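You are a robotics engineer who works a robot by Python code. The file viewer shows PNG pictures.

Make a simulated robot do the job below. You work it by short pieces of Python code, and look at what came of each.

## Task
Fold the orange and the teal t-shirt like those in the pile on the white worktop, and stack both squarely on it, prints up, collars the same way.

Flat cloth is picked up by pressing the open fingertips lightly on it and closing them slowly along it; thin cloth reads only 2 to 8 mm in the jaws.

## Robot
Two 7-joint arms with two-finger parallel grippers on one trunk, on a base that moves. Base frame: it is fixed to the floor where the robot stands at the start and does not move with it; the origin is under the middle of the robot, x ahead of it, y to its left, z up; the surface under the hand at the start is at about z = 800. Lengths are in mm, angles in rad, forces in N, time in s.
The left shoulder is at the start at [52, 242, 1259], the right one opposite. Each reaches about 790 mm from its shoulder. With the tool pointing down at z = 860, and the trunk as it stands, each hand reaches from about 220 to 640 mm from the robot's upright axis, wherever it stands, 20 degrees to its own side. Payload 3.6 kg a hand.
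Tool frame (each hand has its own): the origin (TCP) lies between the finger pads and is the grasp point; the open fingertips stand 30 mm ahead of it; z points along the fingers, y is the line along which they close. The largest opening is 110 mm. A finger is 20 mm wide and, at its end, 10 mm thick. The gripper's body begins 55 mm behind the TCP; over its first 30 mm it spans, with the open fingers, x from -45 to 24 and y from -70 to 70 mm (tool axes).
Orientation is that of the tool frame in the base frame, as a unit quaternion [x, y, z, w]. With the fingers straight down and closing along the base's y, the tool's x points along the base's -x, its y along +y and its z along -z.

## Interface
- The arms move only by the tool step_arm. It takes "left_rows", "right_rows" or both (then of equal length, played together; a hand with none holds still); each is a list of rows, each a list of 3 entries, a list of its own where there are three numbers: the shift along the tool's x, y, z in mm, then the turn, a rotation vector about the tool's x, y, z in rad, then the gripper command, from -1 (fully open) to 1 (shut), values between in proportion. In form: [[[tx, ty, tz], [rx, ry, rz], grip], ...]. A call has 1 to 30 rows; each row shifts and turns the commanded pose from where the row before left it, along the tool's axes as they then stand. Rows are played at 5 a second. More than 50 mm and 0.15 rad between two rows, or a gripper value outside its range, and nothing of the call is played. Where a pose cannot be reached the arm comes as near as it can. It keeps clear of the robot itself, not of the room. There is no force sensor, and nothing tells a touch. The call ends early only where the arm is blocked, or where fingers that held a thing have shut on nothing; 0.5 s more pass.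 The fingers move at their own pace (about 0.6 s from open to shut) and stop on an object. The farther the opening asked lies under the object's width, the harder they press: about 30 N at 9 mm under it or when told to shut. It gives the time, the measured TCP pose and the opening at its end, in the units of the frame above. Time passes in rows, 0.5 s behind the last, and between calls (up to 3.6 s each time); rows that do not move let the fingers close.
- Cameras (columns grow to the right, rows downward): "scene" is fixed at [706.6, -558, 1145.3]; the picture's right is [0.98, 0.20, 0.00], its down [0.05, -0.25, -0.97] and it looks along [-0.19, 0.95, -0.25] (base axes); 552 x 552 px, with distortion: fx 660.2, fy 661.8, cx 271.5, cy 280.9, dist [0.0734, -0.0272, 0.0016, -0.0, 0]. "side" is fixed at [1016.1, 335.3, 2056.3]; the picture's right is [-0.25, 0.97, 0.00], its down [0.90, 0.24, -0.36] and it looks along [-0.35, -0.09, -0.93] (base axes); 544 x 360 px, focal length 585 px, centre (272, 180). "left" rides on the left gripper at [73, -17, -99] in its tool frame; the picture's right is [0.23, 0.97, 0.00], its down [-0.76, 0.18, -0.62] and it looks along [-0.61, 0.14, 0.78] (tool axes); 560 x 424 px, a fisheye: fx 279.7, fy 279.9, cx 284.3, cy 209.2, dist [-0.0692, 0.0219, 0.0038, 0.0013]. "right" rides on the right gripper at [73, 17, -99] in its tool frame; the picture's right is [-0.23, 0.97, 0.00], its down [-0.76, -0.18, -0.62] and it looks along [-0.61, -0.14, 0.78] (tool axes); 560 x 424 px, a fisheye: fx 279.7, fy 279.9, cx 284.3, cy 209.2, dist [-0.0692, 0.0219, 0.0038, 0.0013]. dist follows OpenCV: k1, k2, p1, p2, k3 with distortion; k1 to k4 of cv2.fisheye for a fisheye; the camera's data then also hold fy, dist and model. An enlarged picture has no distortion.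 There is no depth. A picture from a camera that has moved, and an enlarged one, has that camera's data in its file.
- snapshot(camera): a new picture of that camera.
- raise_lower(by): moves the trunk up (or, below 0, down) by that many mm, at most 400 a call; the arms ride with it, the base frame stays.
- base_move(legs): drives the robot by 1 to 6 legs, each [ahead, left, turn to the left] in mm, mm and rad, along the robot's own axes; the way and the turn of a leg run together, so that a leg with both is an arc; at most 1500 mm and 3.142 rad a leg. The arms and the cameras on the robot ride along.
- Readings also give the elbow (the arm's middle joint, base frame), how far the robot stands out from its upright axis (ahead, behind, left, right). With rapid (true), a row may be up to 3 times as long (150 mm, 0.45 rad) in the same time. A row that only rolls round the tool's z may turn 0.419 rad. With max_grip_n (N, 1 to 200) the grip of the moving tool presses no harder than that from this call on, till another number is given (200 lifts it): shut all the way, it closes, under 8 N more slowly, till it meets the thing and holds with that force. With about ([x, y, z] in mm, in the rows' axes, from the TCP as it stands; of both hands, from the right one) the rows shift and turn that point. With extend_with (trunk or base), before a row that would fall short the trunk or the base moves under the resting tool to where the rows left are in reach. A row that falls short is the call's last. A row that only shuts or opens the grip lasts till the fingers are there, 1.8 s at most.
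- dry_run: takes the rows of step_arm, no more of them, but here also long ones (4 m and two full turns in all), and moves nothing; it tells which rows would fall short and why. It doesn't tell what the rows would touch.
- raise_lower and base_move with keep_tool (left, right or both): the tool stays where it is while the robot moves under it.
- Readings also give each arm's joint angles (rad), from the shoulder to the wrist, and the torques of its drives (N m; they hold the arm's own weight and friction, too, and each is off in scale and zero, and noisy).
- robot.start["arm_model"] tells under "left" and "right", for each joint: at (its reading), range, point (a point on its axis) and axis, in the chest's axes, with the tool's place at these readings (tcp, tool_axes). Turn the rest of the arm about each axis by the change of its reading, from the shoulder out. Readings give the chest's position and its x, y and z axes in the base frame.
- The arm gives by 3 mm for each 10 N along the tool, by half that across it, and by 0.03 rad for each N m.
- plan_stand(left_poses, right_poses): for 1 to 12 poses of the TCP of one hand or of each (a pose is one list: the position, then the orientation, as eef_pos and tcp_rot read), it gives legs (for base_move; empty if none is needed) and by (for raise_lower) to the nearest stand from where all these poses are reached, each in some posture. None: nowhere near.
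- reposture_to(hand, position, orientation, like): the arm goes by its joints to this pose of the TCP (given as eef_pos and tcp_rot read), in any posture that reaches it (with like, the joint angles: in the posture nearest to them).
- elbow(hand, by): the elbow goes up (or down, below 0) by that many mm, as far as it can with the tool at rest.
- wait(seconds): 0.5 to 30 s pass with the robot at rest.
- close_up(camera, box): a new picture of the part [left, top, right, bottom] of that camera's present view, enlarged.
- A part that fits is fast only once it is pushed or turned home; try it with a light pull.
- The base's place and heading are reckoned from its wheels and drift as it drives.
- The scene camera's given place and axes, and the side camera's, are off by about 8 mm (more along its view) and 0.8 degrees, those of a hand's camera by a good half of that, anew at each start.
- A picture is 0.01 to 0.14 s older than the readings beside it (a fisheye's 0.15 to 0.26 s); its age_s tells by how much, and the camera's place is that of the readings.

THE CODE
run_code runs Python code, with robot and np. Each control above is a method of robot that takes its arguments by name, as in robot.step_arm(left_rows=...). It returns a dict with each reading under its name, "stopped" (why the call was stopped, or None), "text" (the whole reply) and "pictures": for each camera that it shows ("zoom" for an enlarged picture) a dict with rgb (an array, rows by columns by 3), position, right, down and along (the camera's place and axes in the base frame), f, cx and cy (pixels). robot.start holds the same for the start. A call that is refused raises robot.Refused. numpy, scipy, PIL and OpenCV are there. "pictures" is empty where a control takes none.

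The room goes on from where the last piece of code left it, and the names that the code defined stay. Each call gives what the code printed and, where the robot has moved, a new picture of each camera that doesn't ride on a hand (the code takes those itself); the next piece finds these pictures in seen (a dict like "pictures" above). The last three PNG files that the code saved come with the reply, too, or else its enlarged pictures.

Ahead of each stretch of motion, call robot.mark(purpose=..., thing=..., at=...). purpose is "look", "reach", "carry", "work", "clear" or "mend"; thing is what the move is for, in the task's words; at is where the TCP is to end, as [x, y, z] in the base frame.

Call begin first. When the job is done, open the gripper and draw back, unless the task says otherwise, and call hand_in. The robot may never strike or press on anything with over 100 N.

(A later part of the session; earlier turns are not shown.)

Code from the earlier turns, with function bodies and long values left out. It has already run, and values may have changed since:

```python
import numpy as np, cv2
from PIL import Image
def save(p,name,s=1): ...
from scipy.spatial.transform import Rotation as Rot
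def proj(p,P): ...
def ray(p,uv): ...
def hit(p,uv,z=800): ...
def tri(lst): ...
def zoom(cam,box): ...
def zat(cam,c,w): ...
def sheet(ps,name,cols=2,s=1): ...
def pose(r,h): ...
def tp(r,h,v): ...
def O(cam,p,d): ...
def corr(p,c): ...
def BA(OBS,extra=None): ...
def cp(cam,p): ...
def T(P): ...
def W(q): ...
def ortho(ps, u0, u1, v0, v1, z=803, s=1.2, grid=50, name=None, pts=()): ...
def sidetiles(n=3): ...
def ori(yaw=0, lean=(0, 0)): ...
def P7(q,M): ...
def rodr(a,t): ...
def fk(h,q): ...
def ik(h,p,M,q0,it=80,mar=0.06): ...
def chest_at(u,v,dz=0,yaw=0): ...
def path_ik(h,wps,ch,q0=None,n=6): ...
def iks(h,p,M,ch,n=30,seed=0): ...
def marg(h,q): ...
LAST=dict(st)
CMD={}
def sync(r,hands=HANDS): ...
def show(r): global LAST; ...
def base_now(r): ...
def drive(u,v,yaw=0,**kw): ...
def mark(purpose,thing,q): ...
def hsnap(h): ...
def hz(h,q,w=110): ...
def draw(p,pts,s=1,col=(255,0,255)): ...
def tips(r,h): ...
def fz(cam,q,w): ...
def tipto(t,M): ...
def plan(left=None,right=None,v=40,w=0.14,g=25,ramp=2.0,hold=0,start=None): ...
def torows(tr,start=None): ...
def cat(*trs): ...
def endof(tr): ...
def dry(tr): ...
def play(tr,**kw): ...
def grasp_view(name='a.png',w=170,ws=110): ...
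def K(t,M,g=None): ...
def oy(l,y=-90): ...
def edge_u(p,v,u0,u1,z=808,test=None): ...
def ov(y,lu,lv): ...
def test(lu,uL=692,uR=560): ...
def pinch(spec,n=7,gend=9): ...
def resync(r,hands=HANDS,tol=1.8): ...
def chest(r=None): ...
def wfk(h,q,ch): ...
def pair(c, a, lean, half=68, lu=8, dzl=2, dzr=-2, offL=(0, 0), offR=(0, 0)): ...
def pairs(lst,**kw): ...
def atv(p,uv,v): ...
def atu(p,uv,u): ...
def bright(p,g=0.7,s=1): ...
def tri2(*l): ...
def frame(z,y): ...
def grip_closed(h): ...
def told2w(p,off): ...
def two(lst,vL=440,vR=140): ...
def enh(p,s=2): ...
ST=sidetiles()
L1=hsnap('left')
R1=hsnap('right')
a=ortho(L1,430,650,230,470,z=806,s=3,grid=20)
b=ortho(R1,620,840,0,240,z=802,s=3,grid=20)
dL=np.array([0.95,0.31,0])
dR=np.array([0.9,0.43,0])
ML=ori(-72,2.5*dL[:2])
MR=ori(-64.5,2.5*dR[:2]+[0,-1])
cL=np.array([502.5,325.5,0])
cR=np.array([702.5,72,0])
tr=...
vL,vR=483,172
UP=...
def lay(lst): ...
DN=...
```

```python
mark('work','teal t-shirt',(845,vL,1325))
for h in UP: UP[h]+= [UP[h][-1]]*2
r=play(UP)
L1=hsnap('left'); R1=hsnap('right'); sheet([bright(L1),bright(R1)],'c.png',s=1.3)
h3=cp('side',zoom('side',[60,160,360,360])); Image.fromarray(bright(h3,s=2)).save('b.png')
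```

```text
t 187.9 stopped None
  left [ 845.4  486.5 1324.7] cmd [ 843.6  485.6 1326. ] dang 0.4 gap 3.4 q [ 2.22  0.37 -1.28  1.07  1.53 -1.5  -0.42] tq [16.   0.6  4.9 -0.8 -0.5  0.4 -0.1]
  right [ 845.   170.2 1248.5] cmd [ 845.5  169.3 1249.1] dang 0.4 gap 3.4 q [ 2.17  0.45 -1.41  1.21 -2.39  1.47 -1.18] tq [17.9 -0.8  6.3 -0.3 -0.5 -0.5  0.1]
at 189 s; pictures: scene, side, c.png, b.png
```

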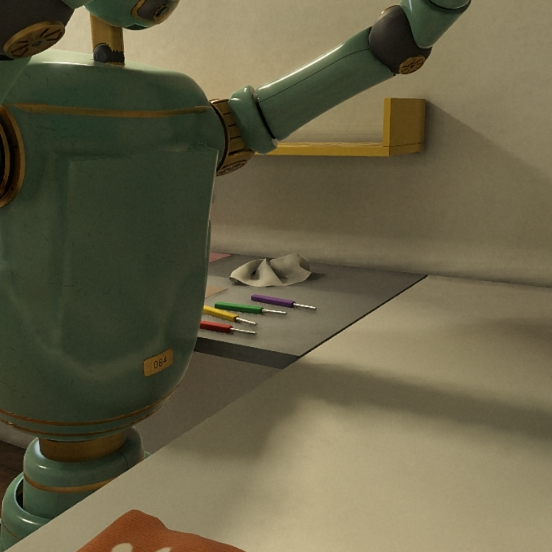

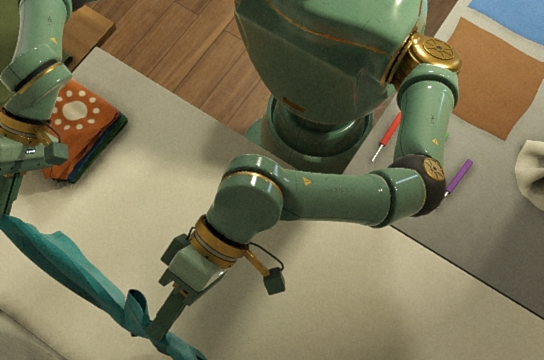

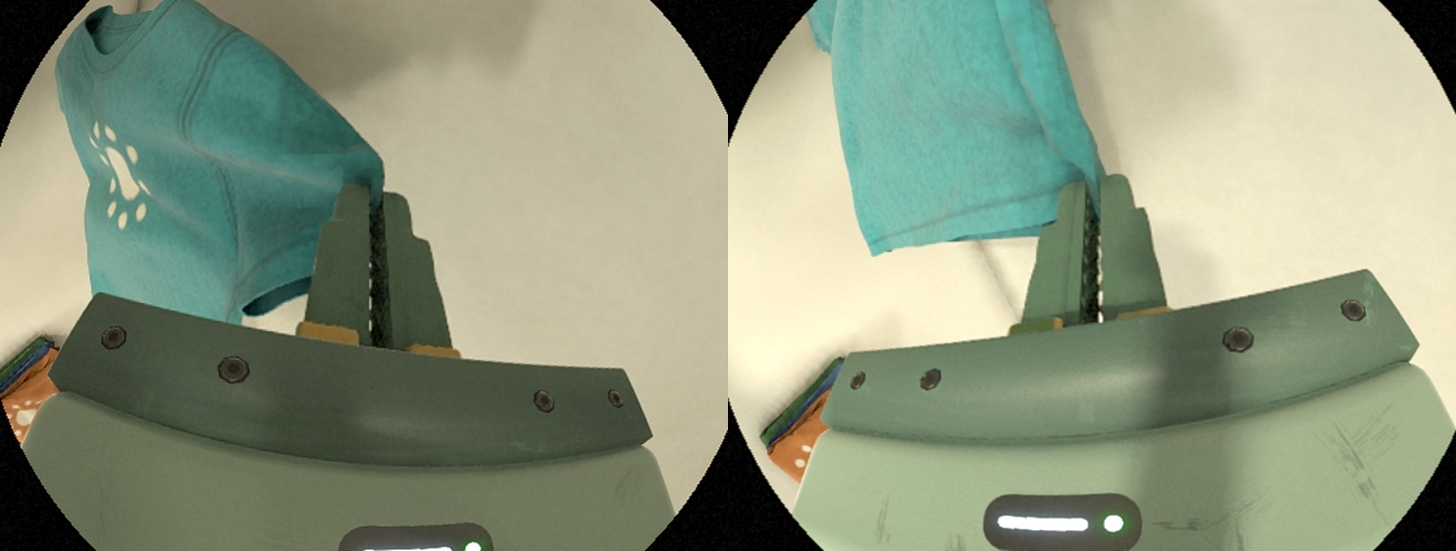

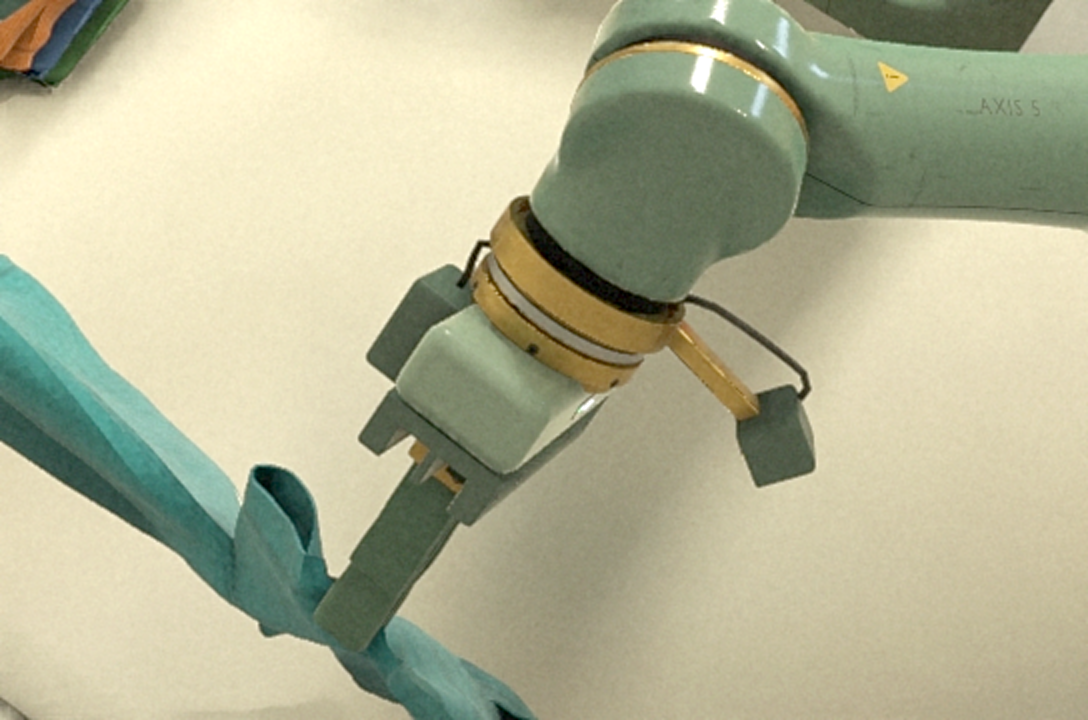

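```python
za=cp('left',zoom('left',[30,10,170,170])); zb=cp('right',zoom('right',[50,0,200,210]))
sheet([bright(za,s=1.5),bright(zb,s=1.5)],'a.png')
def vortho(p,u,v0,v1,z0,z1,s=1.3):
    vs=v1-(np.arange(int((v1-v0)*s))+.5)/s; zs_=z1-(np.arange(int((z1-z0)*s))+.5)/s
    VV,ZZ=np.meshgrid(vs,zs_); uv=proj(p,W(np.stack([np.full_like(VV,u),VV,ZZ],-1))).astype(np.float32)
    return bright(cv2.remap(np.asarray(p['rgb']).astype(np.uint8),uv[...,0]-.5,uv[...,1]-.5,cv2.INTER_CUBIC))
sheet([vortho(L1,878,100,650,780,1330),vortho(R1,878,100,650,780,1330)],'b.png')
```

```text
at 193 s; pictures: a.png, b.png
```

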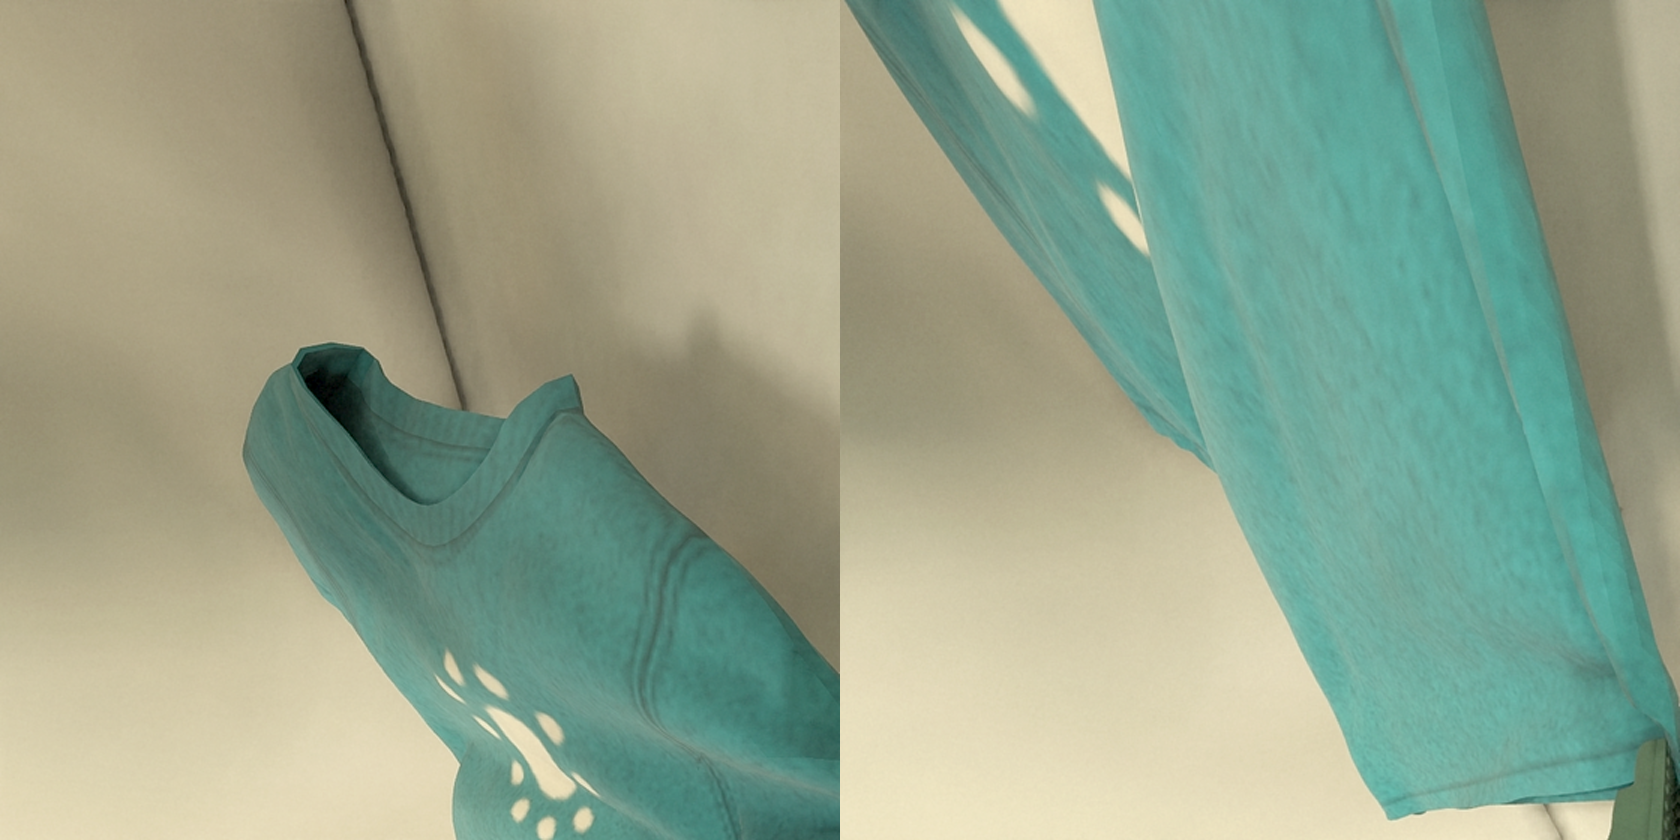

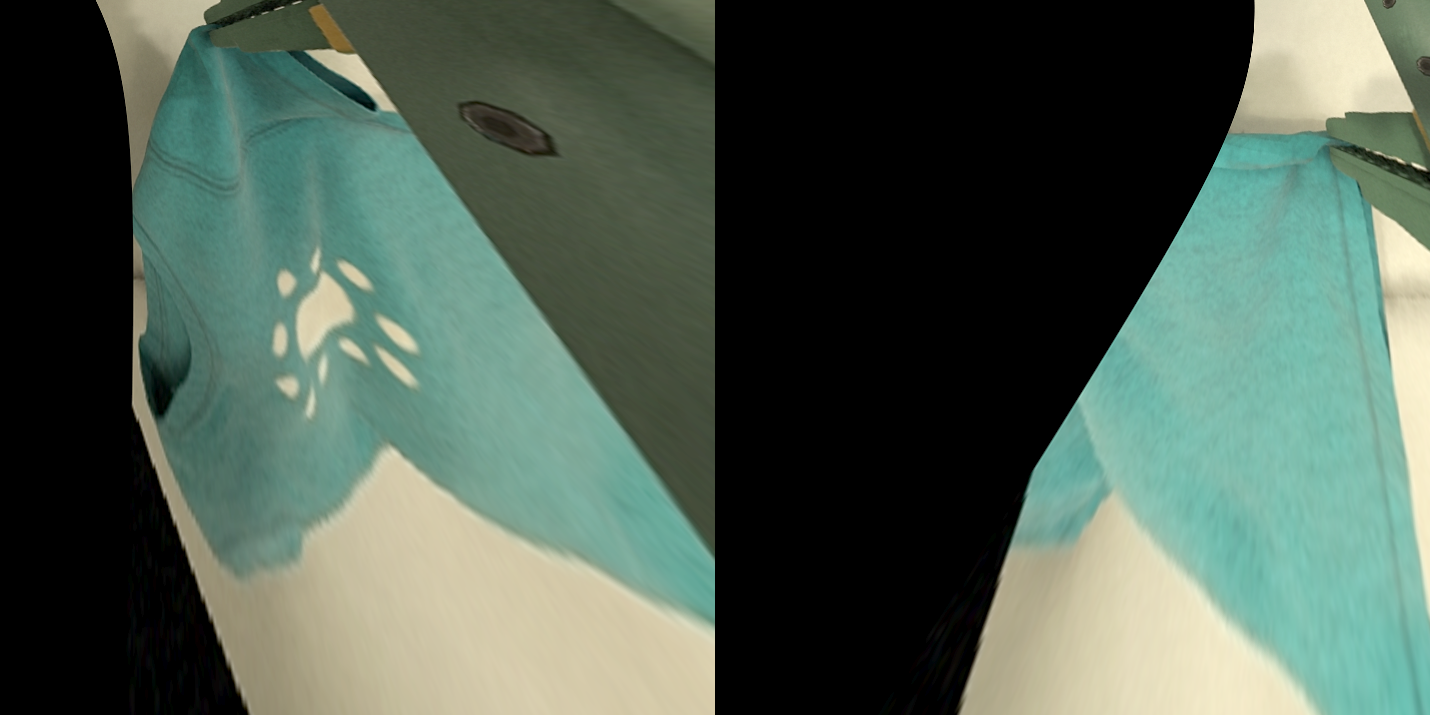

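```python
resync(LAST,tol=3)
DN=plan(**lay([(855,1198,55,80,0),(778,1118,44,80,0),(660,998,26,80,0),(560,888,6,75,10),(520,826,-8,35,55),(487,806,-15,4,84)]),v=28,ramp=2.5)
if dry(DN):
    mark('work','teal t-shirt',(410,vL,839))
    r=play(DN)
ST=sidetiles()
ortho(ST,330,1000,50,700,z=805,s=1.6,name='a.png')
Image.fromarray(bright(fz('scene',(620,300,810),330),s=1.8)).save('b.png')
```

```text
dry 27 every row is in reach
t 201.8 stopped None
  left [411.6 482.6 838.2] cmd [410.8 483.  839. ] dang 0.2 gap 3.2 q [ 1.66  0.76 -1.85  2.41  1.99 -1.64  0.56] tq [10.5  1.   4.6  1.   0.5  0.2 -0.1]
  right [493.6 172.8 835. ] cmd [494.8 172.  835. ] dang 0.3 gap 3.2 q [ 1.57  0.75 -1.68  2.12 -2.14  1.8  -0.76] tq [12.3  0.7  6.2  2.1  0.2  0.2  0. ]
at 202 s; pictures: scene, side, a.png, b.png
```

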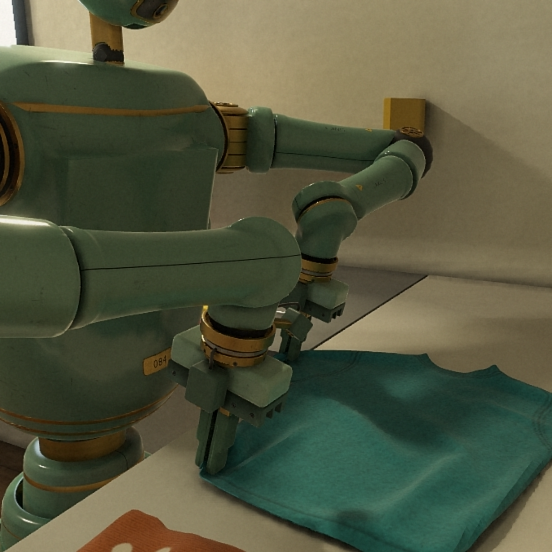

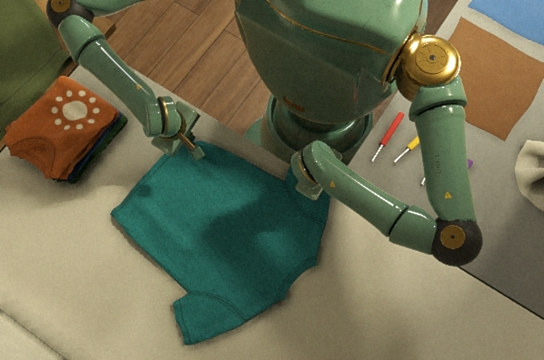

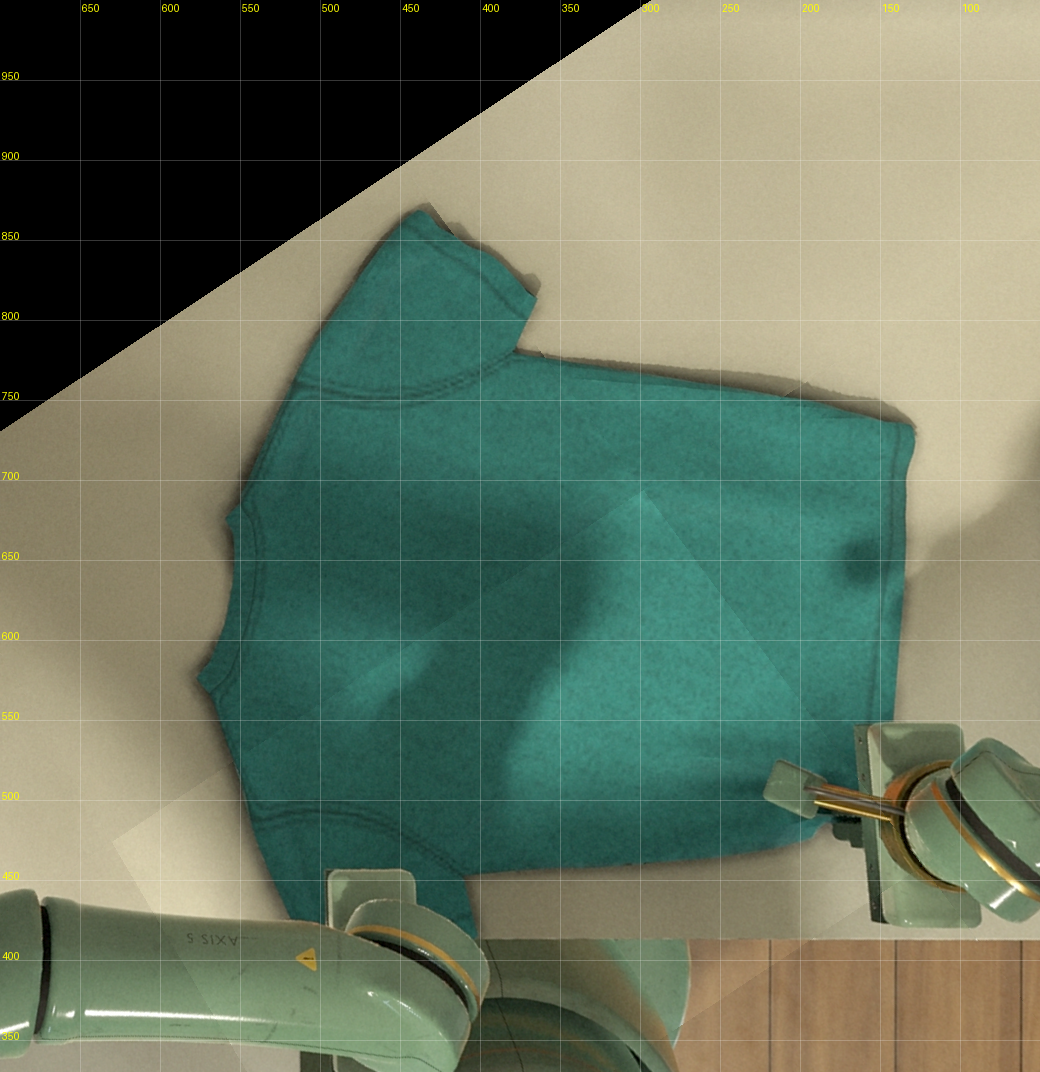

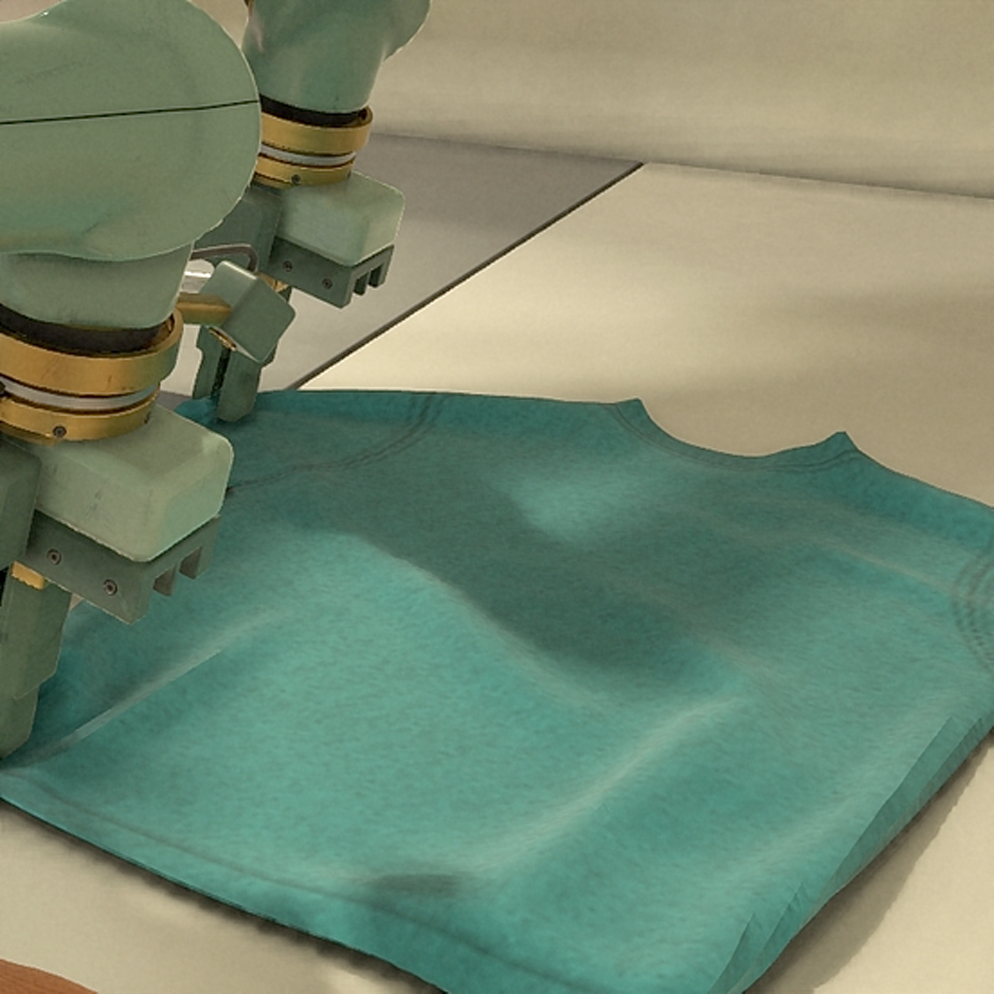

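```python
c=cp('scene',seen['scene'])
print(atu(c,(365,359),650).round(),atu(c,(143,308),475).round())
w1=cp('scene',zoom('scene',[185,430,305,550])); w2=cp('scene',zoom('scene',[280,440,392,552])); w3=cp('scene',zoom('scene',[420,420,552,552]))
sheet([enh(w1,1.4),enh(w2,1.4),enh(w3,1.4)],'a.png')
q3=fz('side',(720,190,810),100); q4=fz('side',(500,290,810),100)
sheet([enh(q3,2),enh(q4,2)],'b.png',cols=1)
Image.fromarray(enh(hz('right',(560,190,805),300),1.6)).save('c.png')
```

```text
[650. 182. 948.] [475. 104. 988.]
at 202 s; pictures: a.png, b.png, c.png
```

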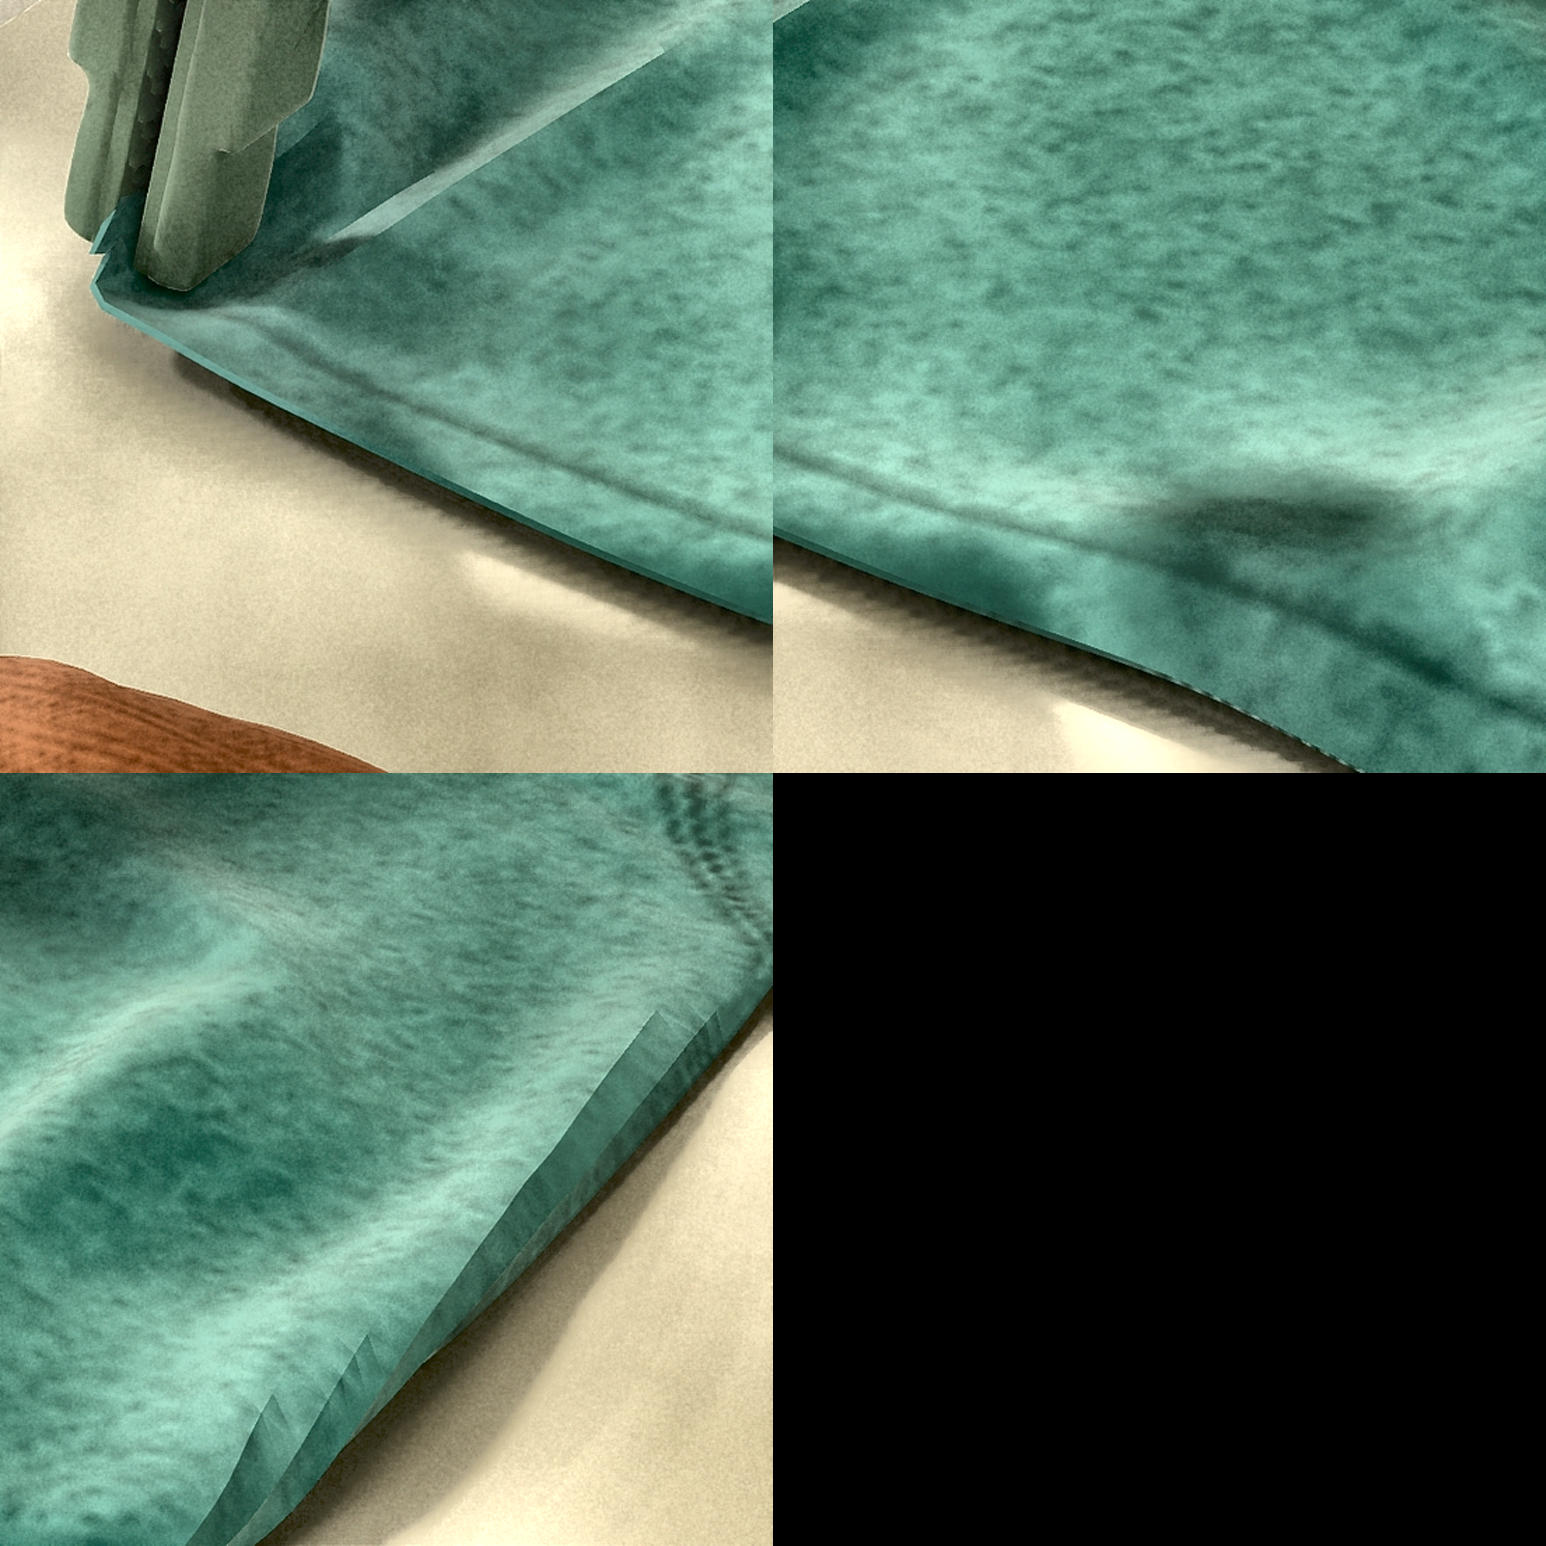

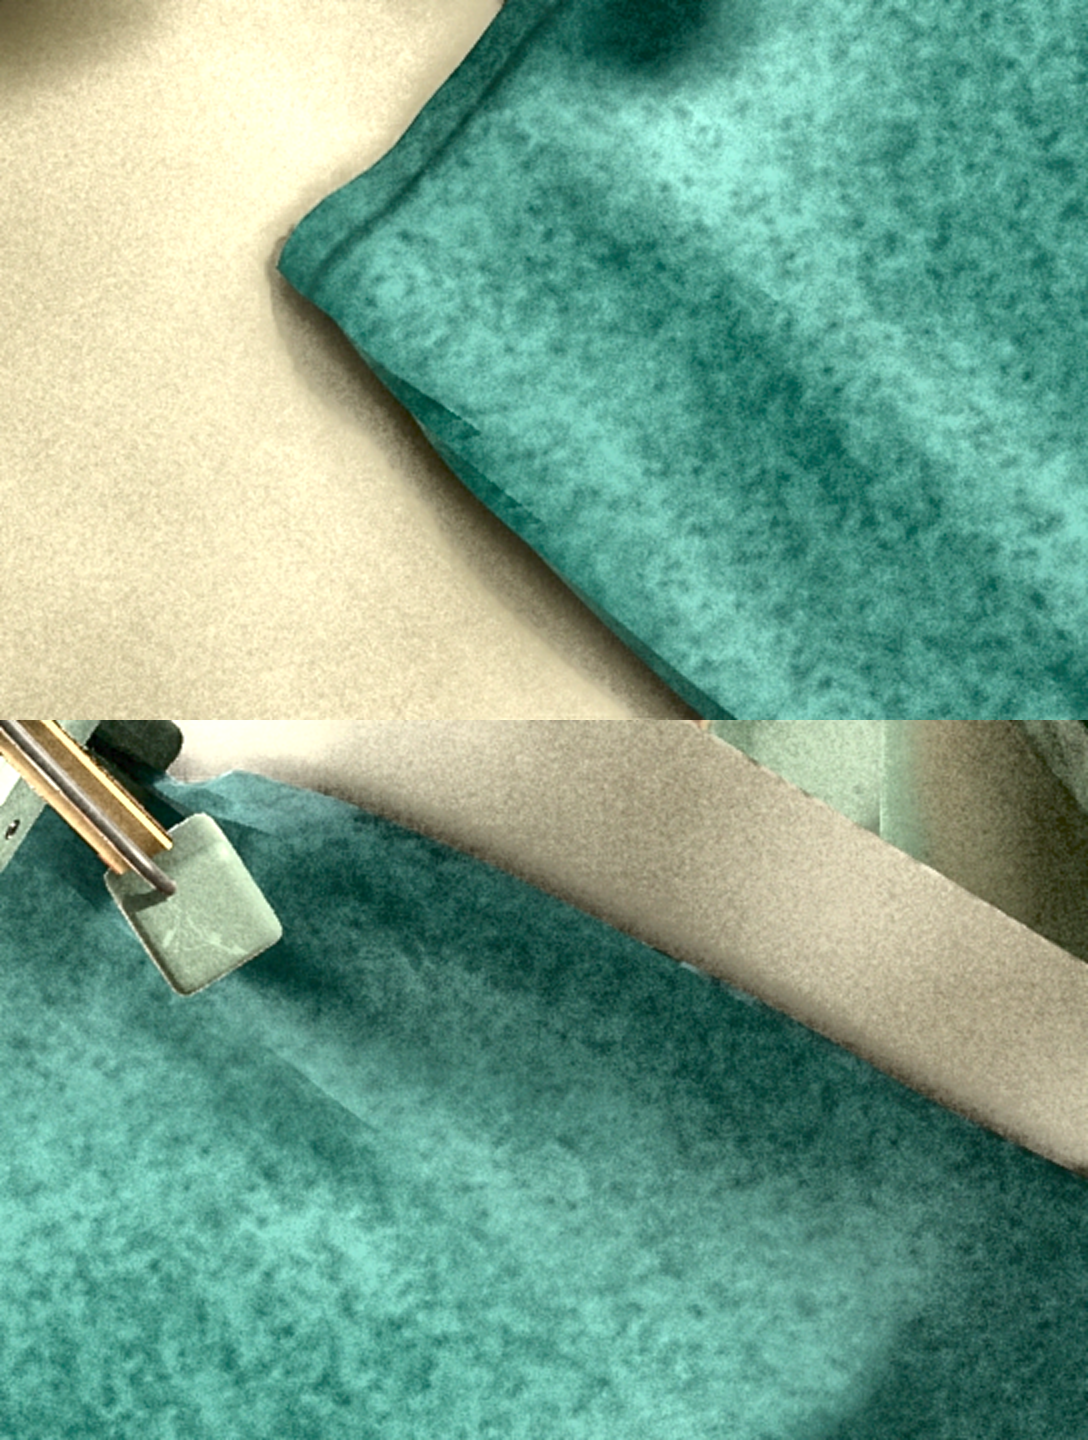

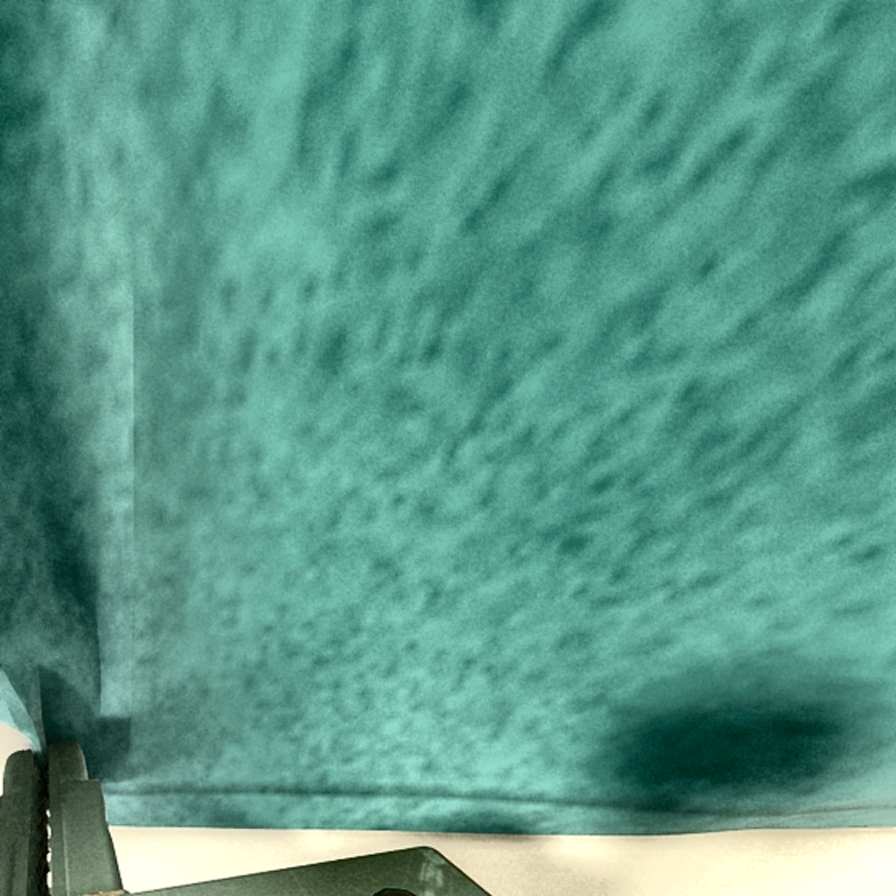

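```python
resync(LAST,tol=2.5)
SA=-4.0; SO=np.array([617.,393.,0])
def Rz(a): return Rot.from_euler('z',a,degrees=True).as_matrix()
def S(a,b,z): return SO+Rz(SA)@np.array([a,b,z],float)
def Si(q): return Rz(-SA)@(np.array(q,float)-SO)
def so(y,lu=0,lv=0): return Rz(SA)@ori(y,(lu,lv))
tL=Si(CMD['left'][0]+30*CMD['left'][1][:,2]); tR=Si(CMD['right'][0]+30*CMD['right'][1][:,2]); print(tL,tR)
mL=-87; mR=-80
eL=2*mL-(tL[0]+2)-5; eR=2*mR-(tR[0]+2)-3; print(eL,eR)
def arc(t,e,b,zs,fr): return [S(t+(e-t)*f,b,z) for f,z in zip(fr,zs)]
PL=arc(tL[0],eL,tL[1],(855,897,868,828),(.125,.475,.81,1)); PR=arc(tR[0],eR,tR[1],(817,829,827,820),(.125,.44,.78,1))
tr=plan(left=[K(p,so(-90,l)) for p,l in zip(PL,(-19,-25,-30,-33))],right=[K(p,so(-90,l)) for p,l in zip(PR,(-22,-30,-38,-45))],v=26)
if dry(tr):
    mark('work','teal t-shirt',PL[-1]+[16,0,25])
    r=play(tr)
ST=sidetiles()
ortho(ST,400,920,50,700,z=808,s=1.6,name='a.png')
gv=grasp_view('b.png',w=300,ws=200)
```

```text
[-219.757   74.853  810.   ] [-114.267 -229.53   806.   ]
38.756789392573666 -50.732854163674475
dry 15 every row is in reach
t 205.5 stopped None
  left [678.3 463.7 852.1] cmd [677.2 463.8 853.2] dang 0.1 gap 3.2 q [ 1.68  0.16 -1.81  0.77  2.81 -2.29 -0.2 ] tq [18.2  0.5  4.3 -1.   0.2  0.  -0.1]
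  right [571.  166.5 841.1] cmd [571.5 166.1 841.2] dang 0.3 gap 3.2 q [ 1.63  0.49 -1.79  1.35 -1.78  2.17 -1.42] tq [16.1  0.1  6.4  0.6  0.6  0.6  0. ]
at 206 s; pictures: scene, side, a.png, b.png
```

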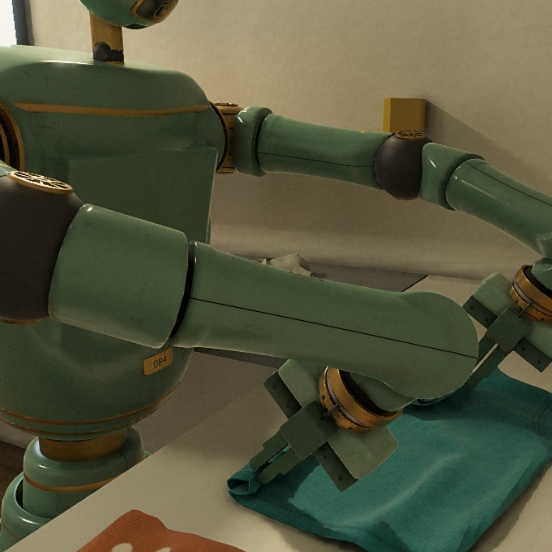

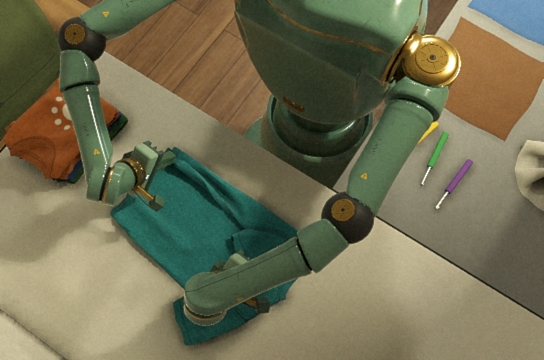

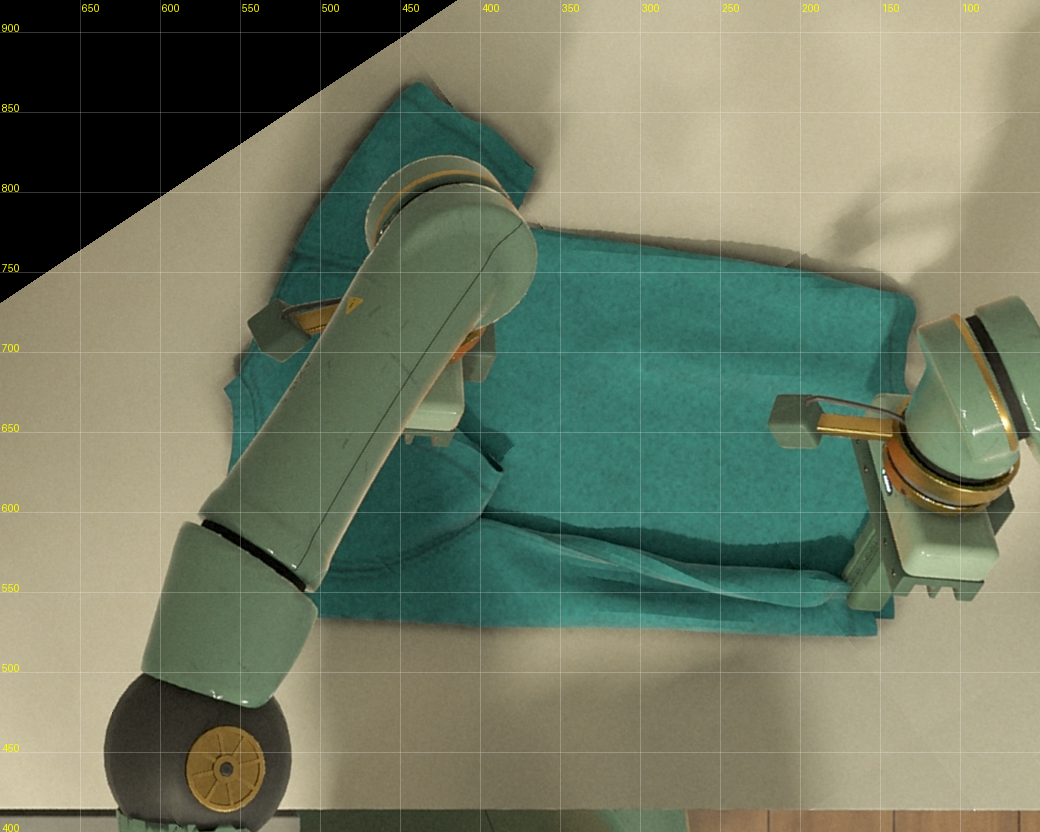

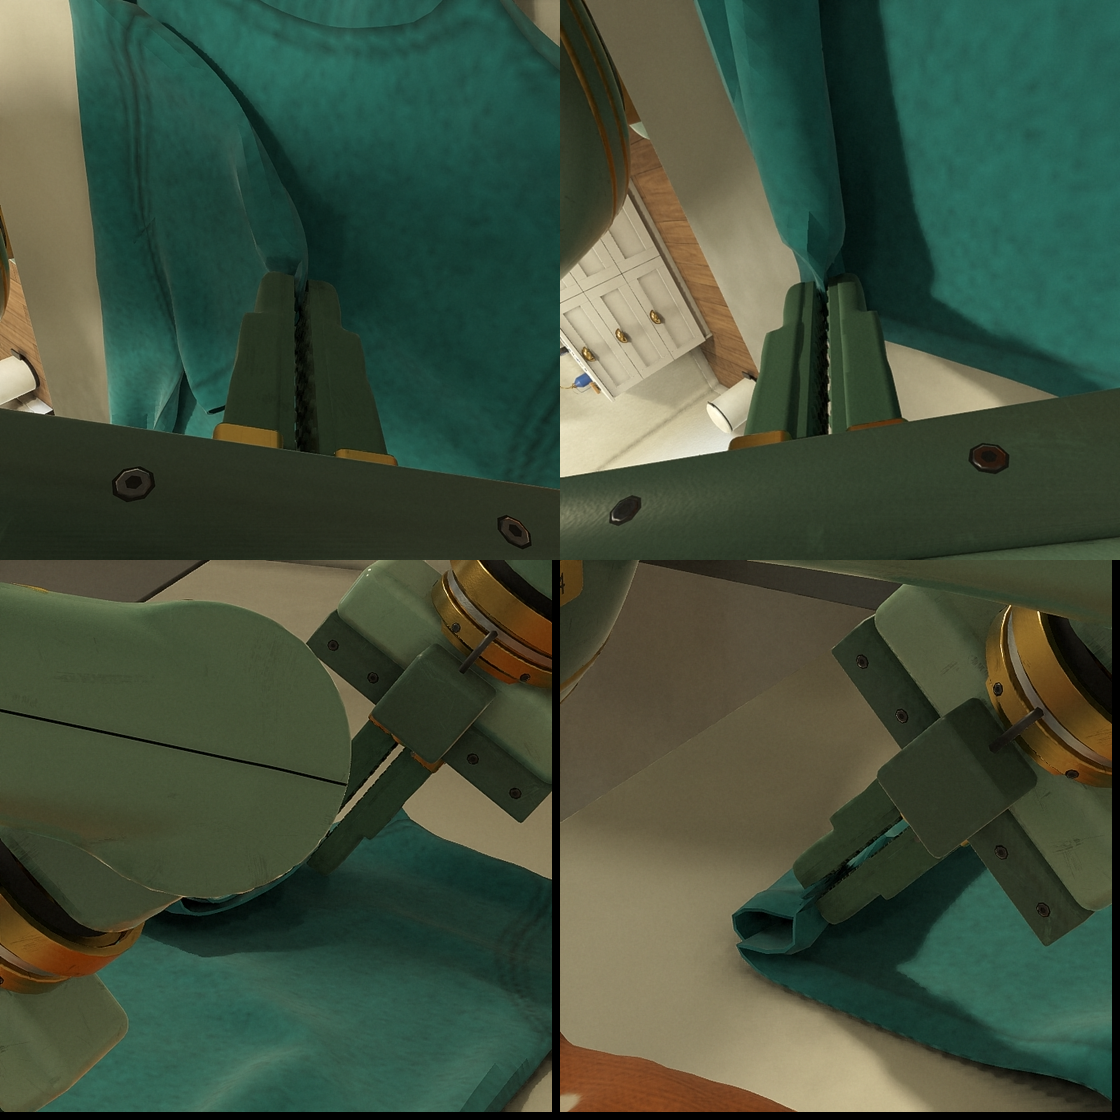

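```python
resync(LAST,tol=2.5)
mark('clear','teal t-shirt',(750,450,915))
pl=PL[-1]; pr=PR[-1]
tr=plan(left=[K(pl+[3,0,2],so(-90,-33),24),K(pl+[26,-2,20],so(-90,-28),26),K(pl+[50,-4,42],so(-90,-18),34),K((755,452,888),so(-90,-4),44)],
        right=[K(pr+[8,0,3],so(-90,-45),20),K(pr+[36,-2,7],so(-90,-43),20),K(pr+[60,-4,35],so(-90,-30),30),K((635,152,880),so(-90,-4),42)],v=24,g=14,ramp=1)
if dry(tr): r=play(tr)
mark('reach','teal t-shirt',(835,435,915))
r=drive(205,315)
ST=sidetiles()
ortho(ST,400,920,50,700,z=808,s=1.6,name='a.png')
L1=hsnap('left'); R1=hsnap('right')
a=ortho(L1,500,920,320,600,z=805,s=1.6); b=ortho(R1,500,920,70,350,z=802,s=1.6)
sheet([a,b],'b.png')
Image.fromarray(bright(fz('scene',(570,220,810),170),s=1.8)).save('c.png')
```

```text
dry 9 every row is in reach
t 208.3 stopped None
  left [758.5 451.8 917.3] cmd [757.1 451.9 917.9] dang 0.3 gap 42.8 q [ 1.76  0.24 -1.57  0.94  2.25 -1.97 -0.28] tq [18.   0.5  4.9 -0.1  0.1 -0.  -0.1]
  right [636.5 151.8 910.1] cmd [637.1 151.9 909.9] dang 0.2 gap 42.8 q [ 1.81  0.68 -1.67  1.75 -2.08  1.84 -1.02] tq [14.9 -1.1  7.4  0.   0.1  0.   0.1]
t 210.4 stopped None
  left [837.3 438.1 917.5] cmd [837.3 438.1 917.5] dang 0.0 gap 42.8 q [ 1.76  0.24 -1.57  0.94  2.25 -1.97 -0.28] tq [17.7  0.4  5.2 -0.   0.1  0.1 -0.1]
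  right [715.3 138.3 910.3] cmd [715.3 138.3 910.3] dang 0.0 gap 42.8 q [ 1.81  0.68 -1.67  1.74 -2.08  1.84 -1.02] tq [14.9 -0.4  7.3  0.3  0.   0.   0.1]
  base (array([206.06 , 317.015]), np.float64(0.00014525251202462952)) chest [ 283.  317. 1123.] [ 0.923 -0.322 -0.211]
at 210 s; pictures: scene, side, a.png, b.png, c.png
```

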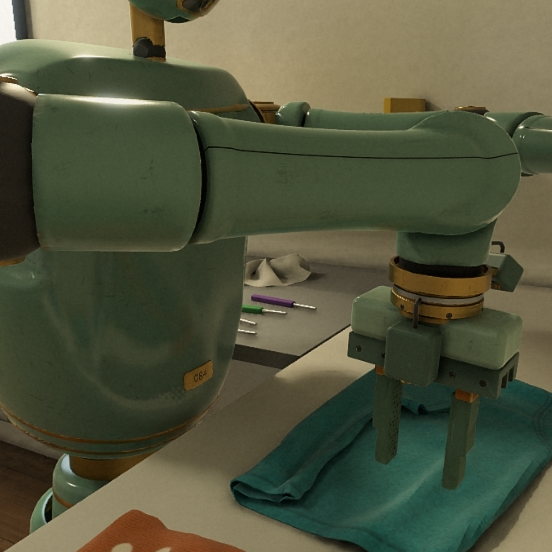

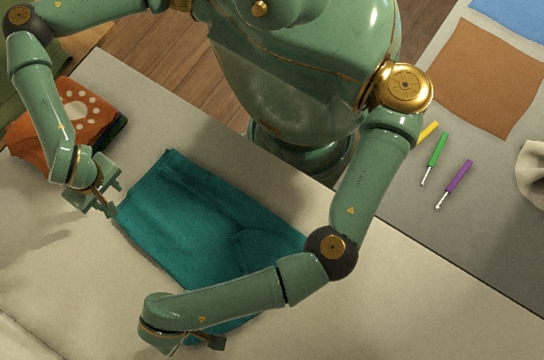

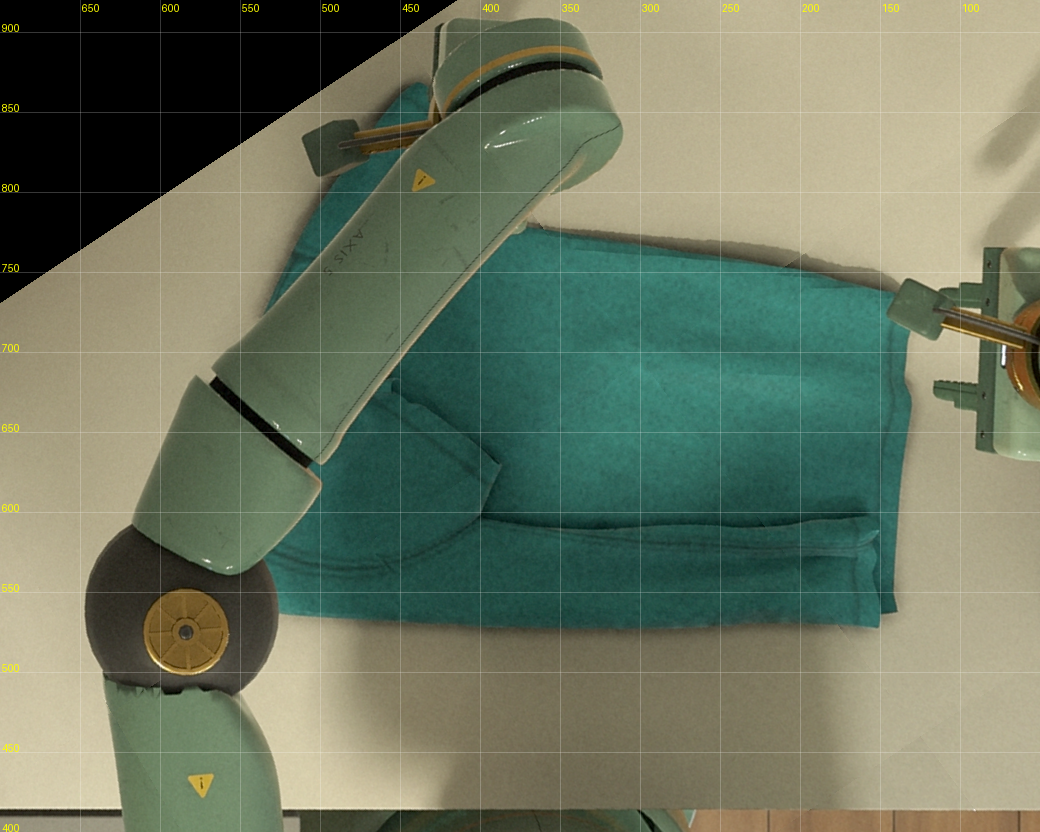

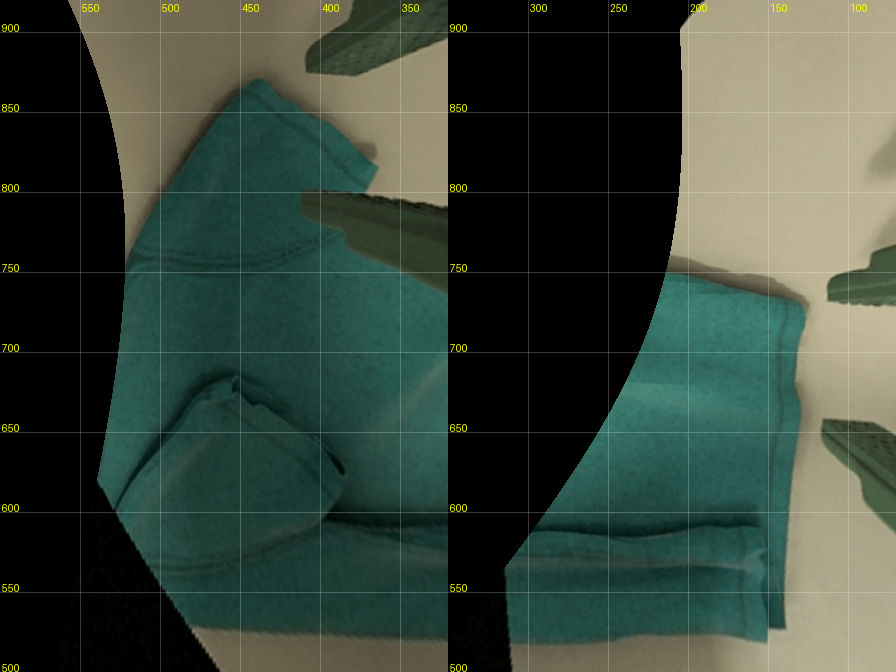

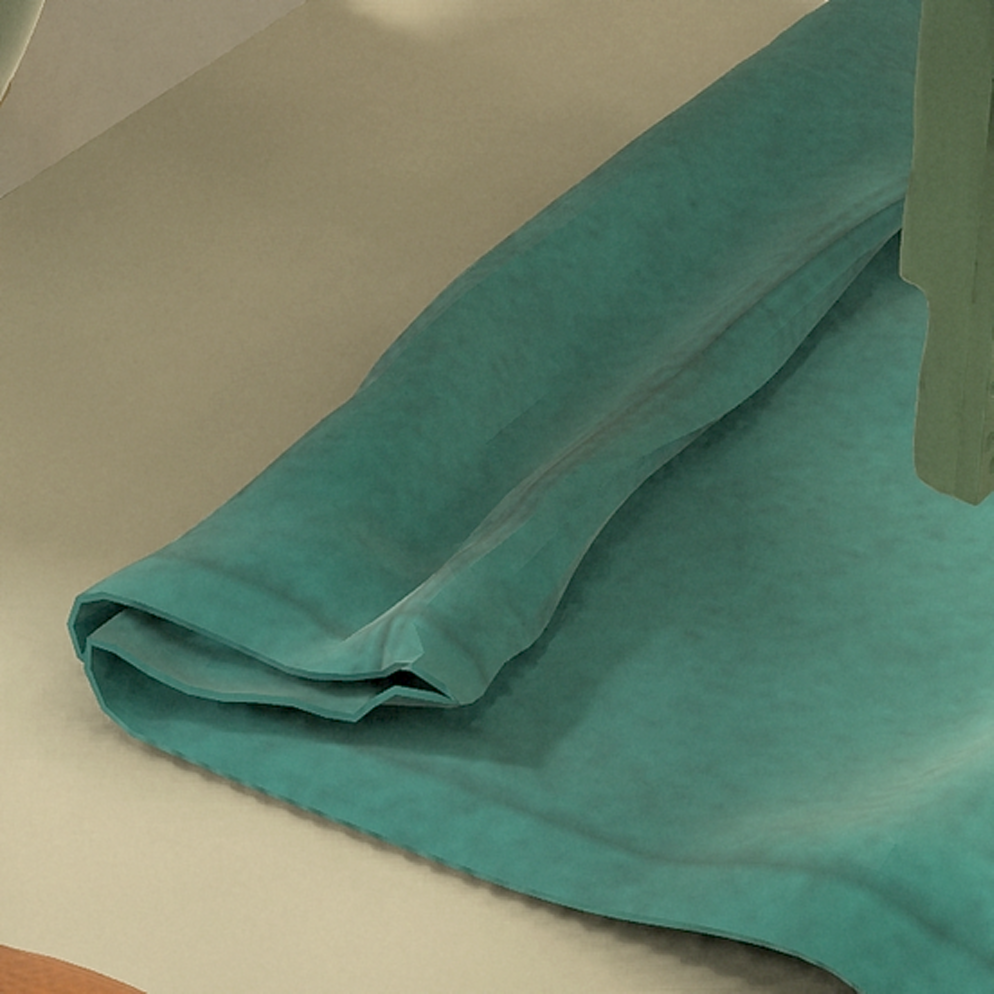

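```python
dL=Rz(-4)@np.array([1.,0,0]); dR=Rz(-10)@np.array([1.,0,0])
ML=ori(-94,-2*dL[:2]); MR=ori(-100,-3*dR[:2])
cL=np.array([854,437.5,0]); cR=np.array([722.5,152,0])
mark('reach','teal t-shirt',cL+[0,0,831])
tr=plan(left=[K(cL+[0,0,830],ML,42),K(cL+[0,0,800.5],ML,42)],right=[K(cR+[0,0,835],MR,34),K(cR+[0,0,796],MR,34)],v=20,ramp=2.5)
if dry(tr): r=play(tr)
gv=grasp_view(w=200)
```

```text
dry 8 every row is in reach
t 212.2 stopped None
  left [854.4 437.2 832.2] cmd [855.  437.4 830.5] dang 0.2 gap 42.7 q [ 1.6   0.15 -1.54  0.75  2.02 -1.77 -0.48] tq [15.8  0.3  3.3  0.1  0.1 -0.  -0.1]
  right [723.7 152.  827.1] cmd [724.  151.7 826. ] dang 0.2 gap 33.7 q [ 1.63  0.61 -1.68  1.65 -2.17  1.68 -0.86] tq [14.2 -1.2  6.1  0.3  0.2 -0.1  0. ]
at 212 s; pictures: scene, side, a.png
```

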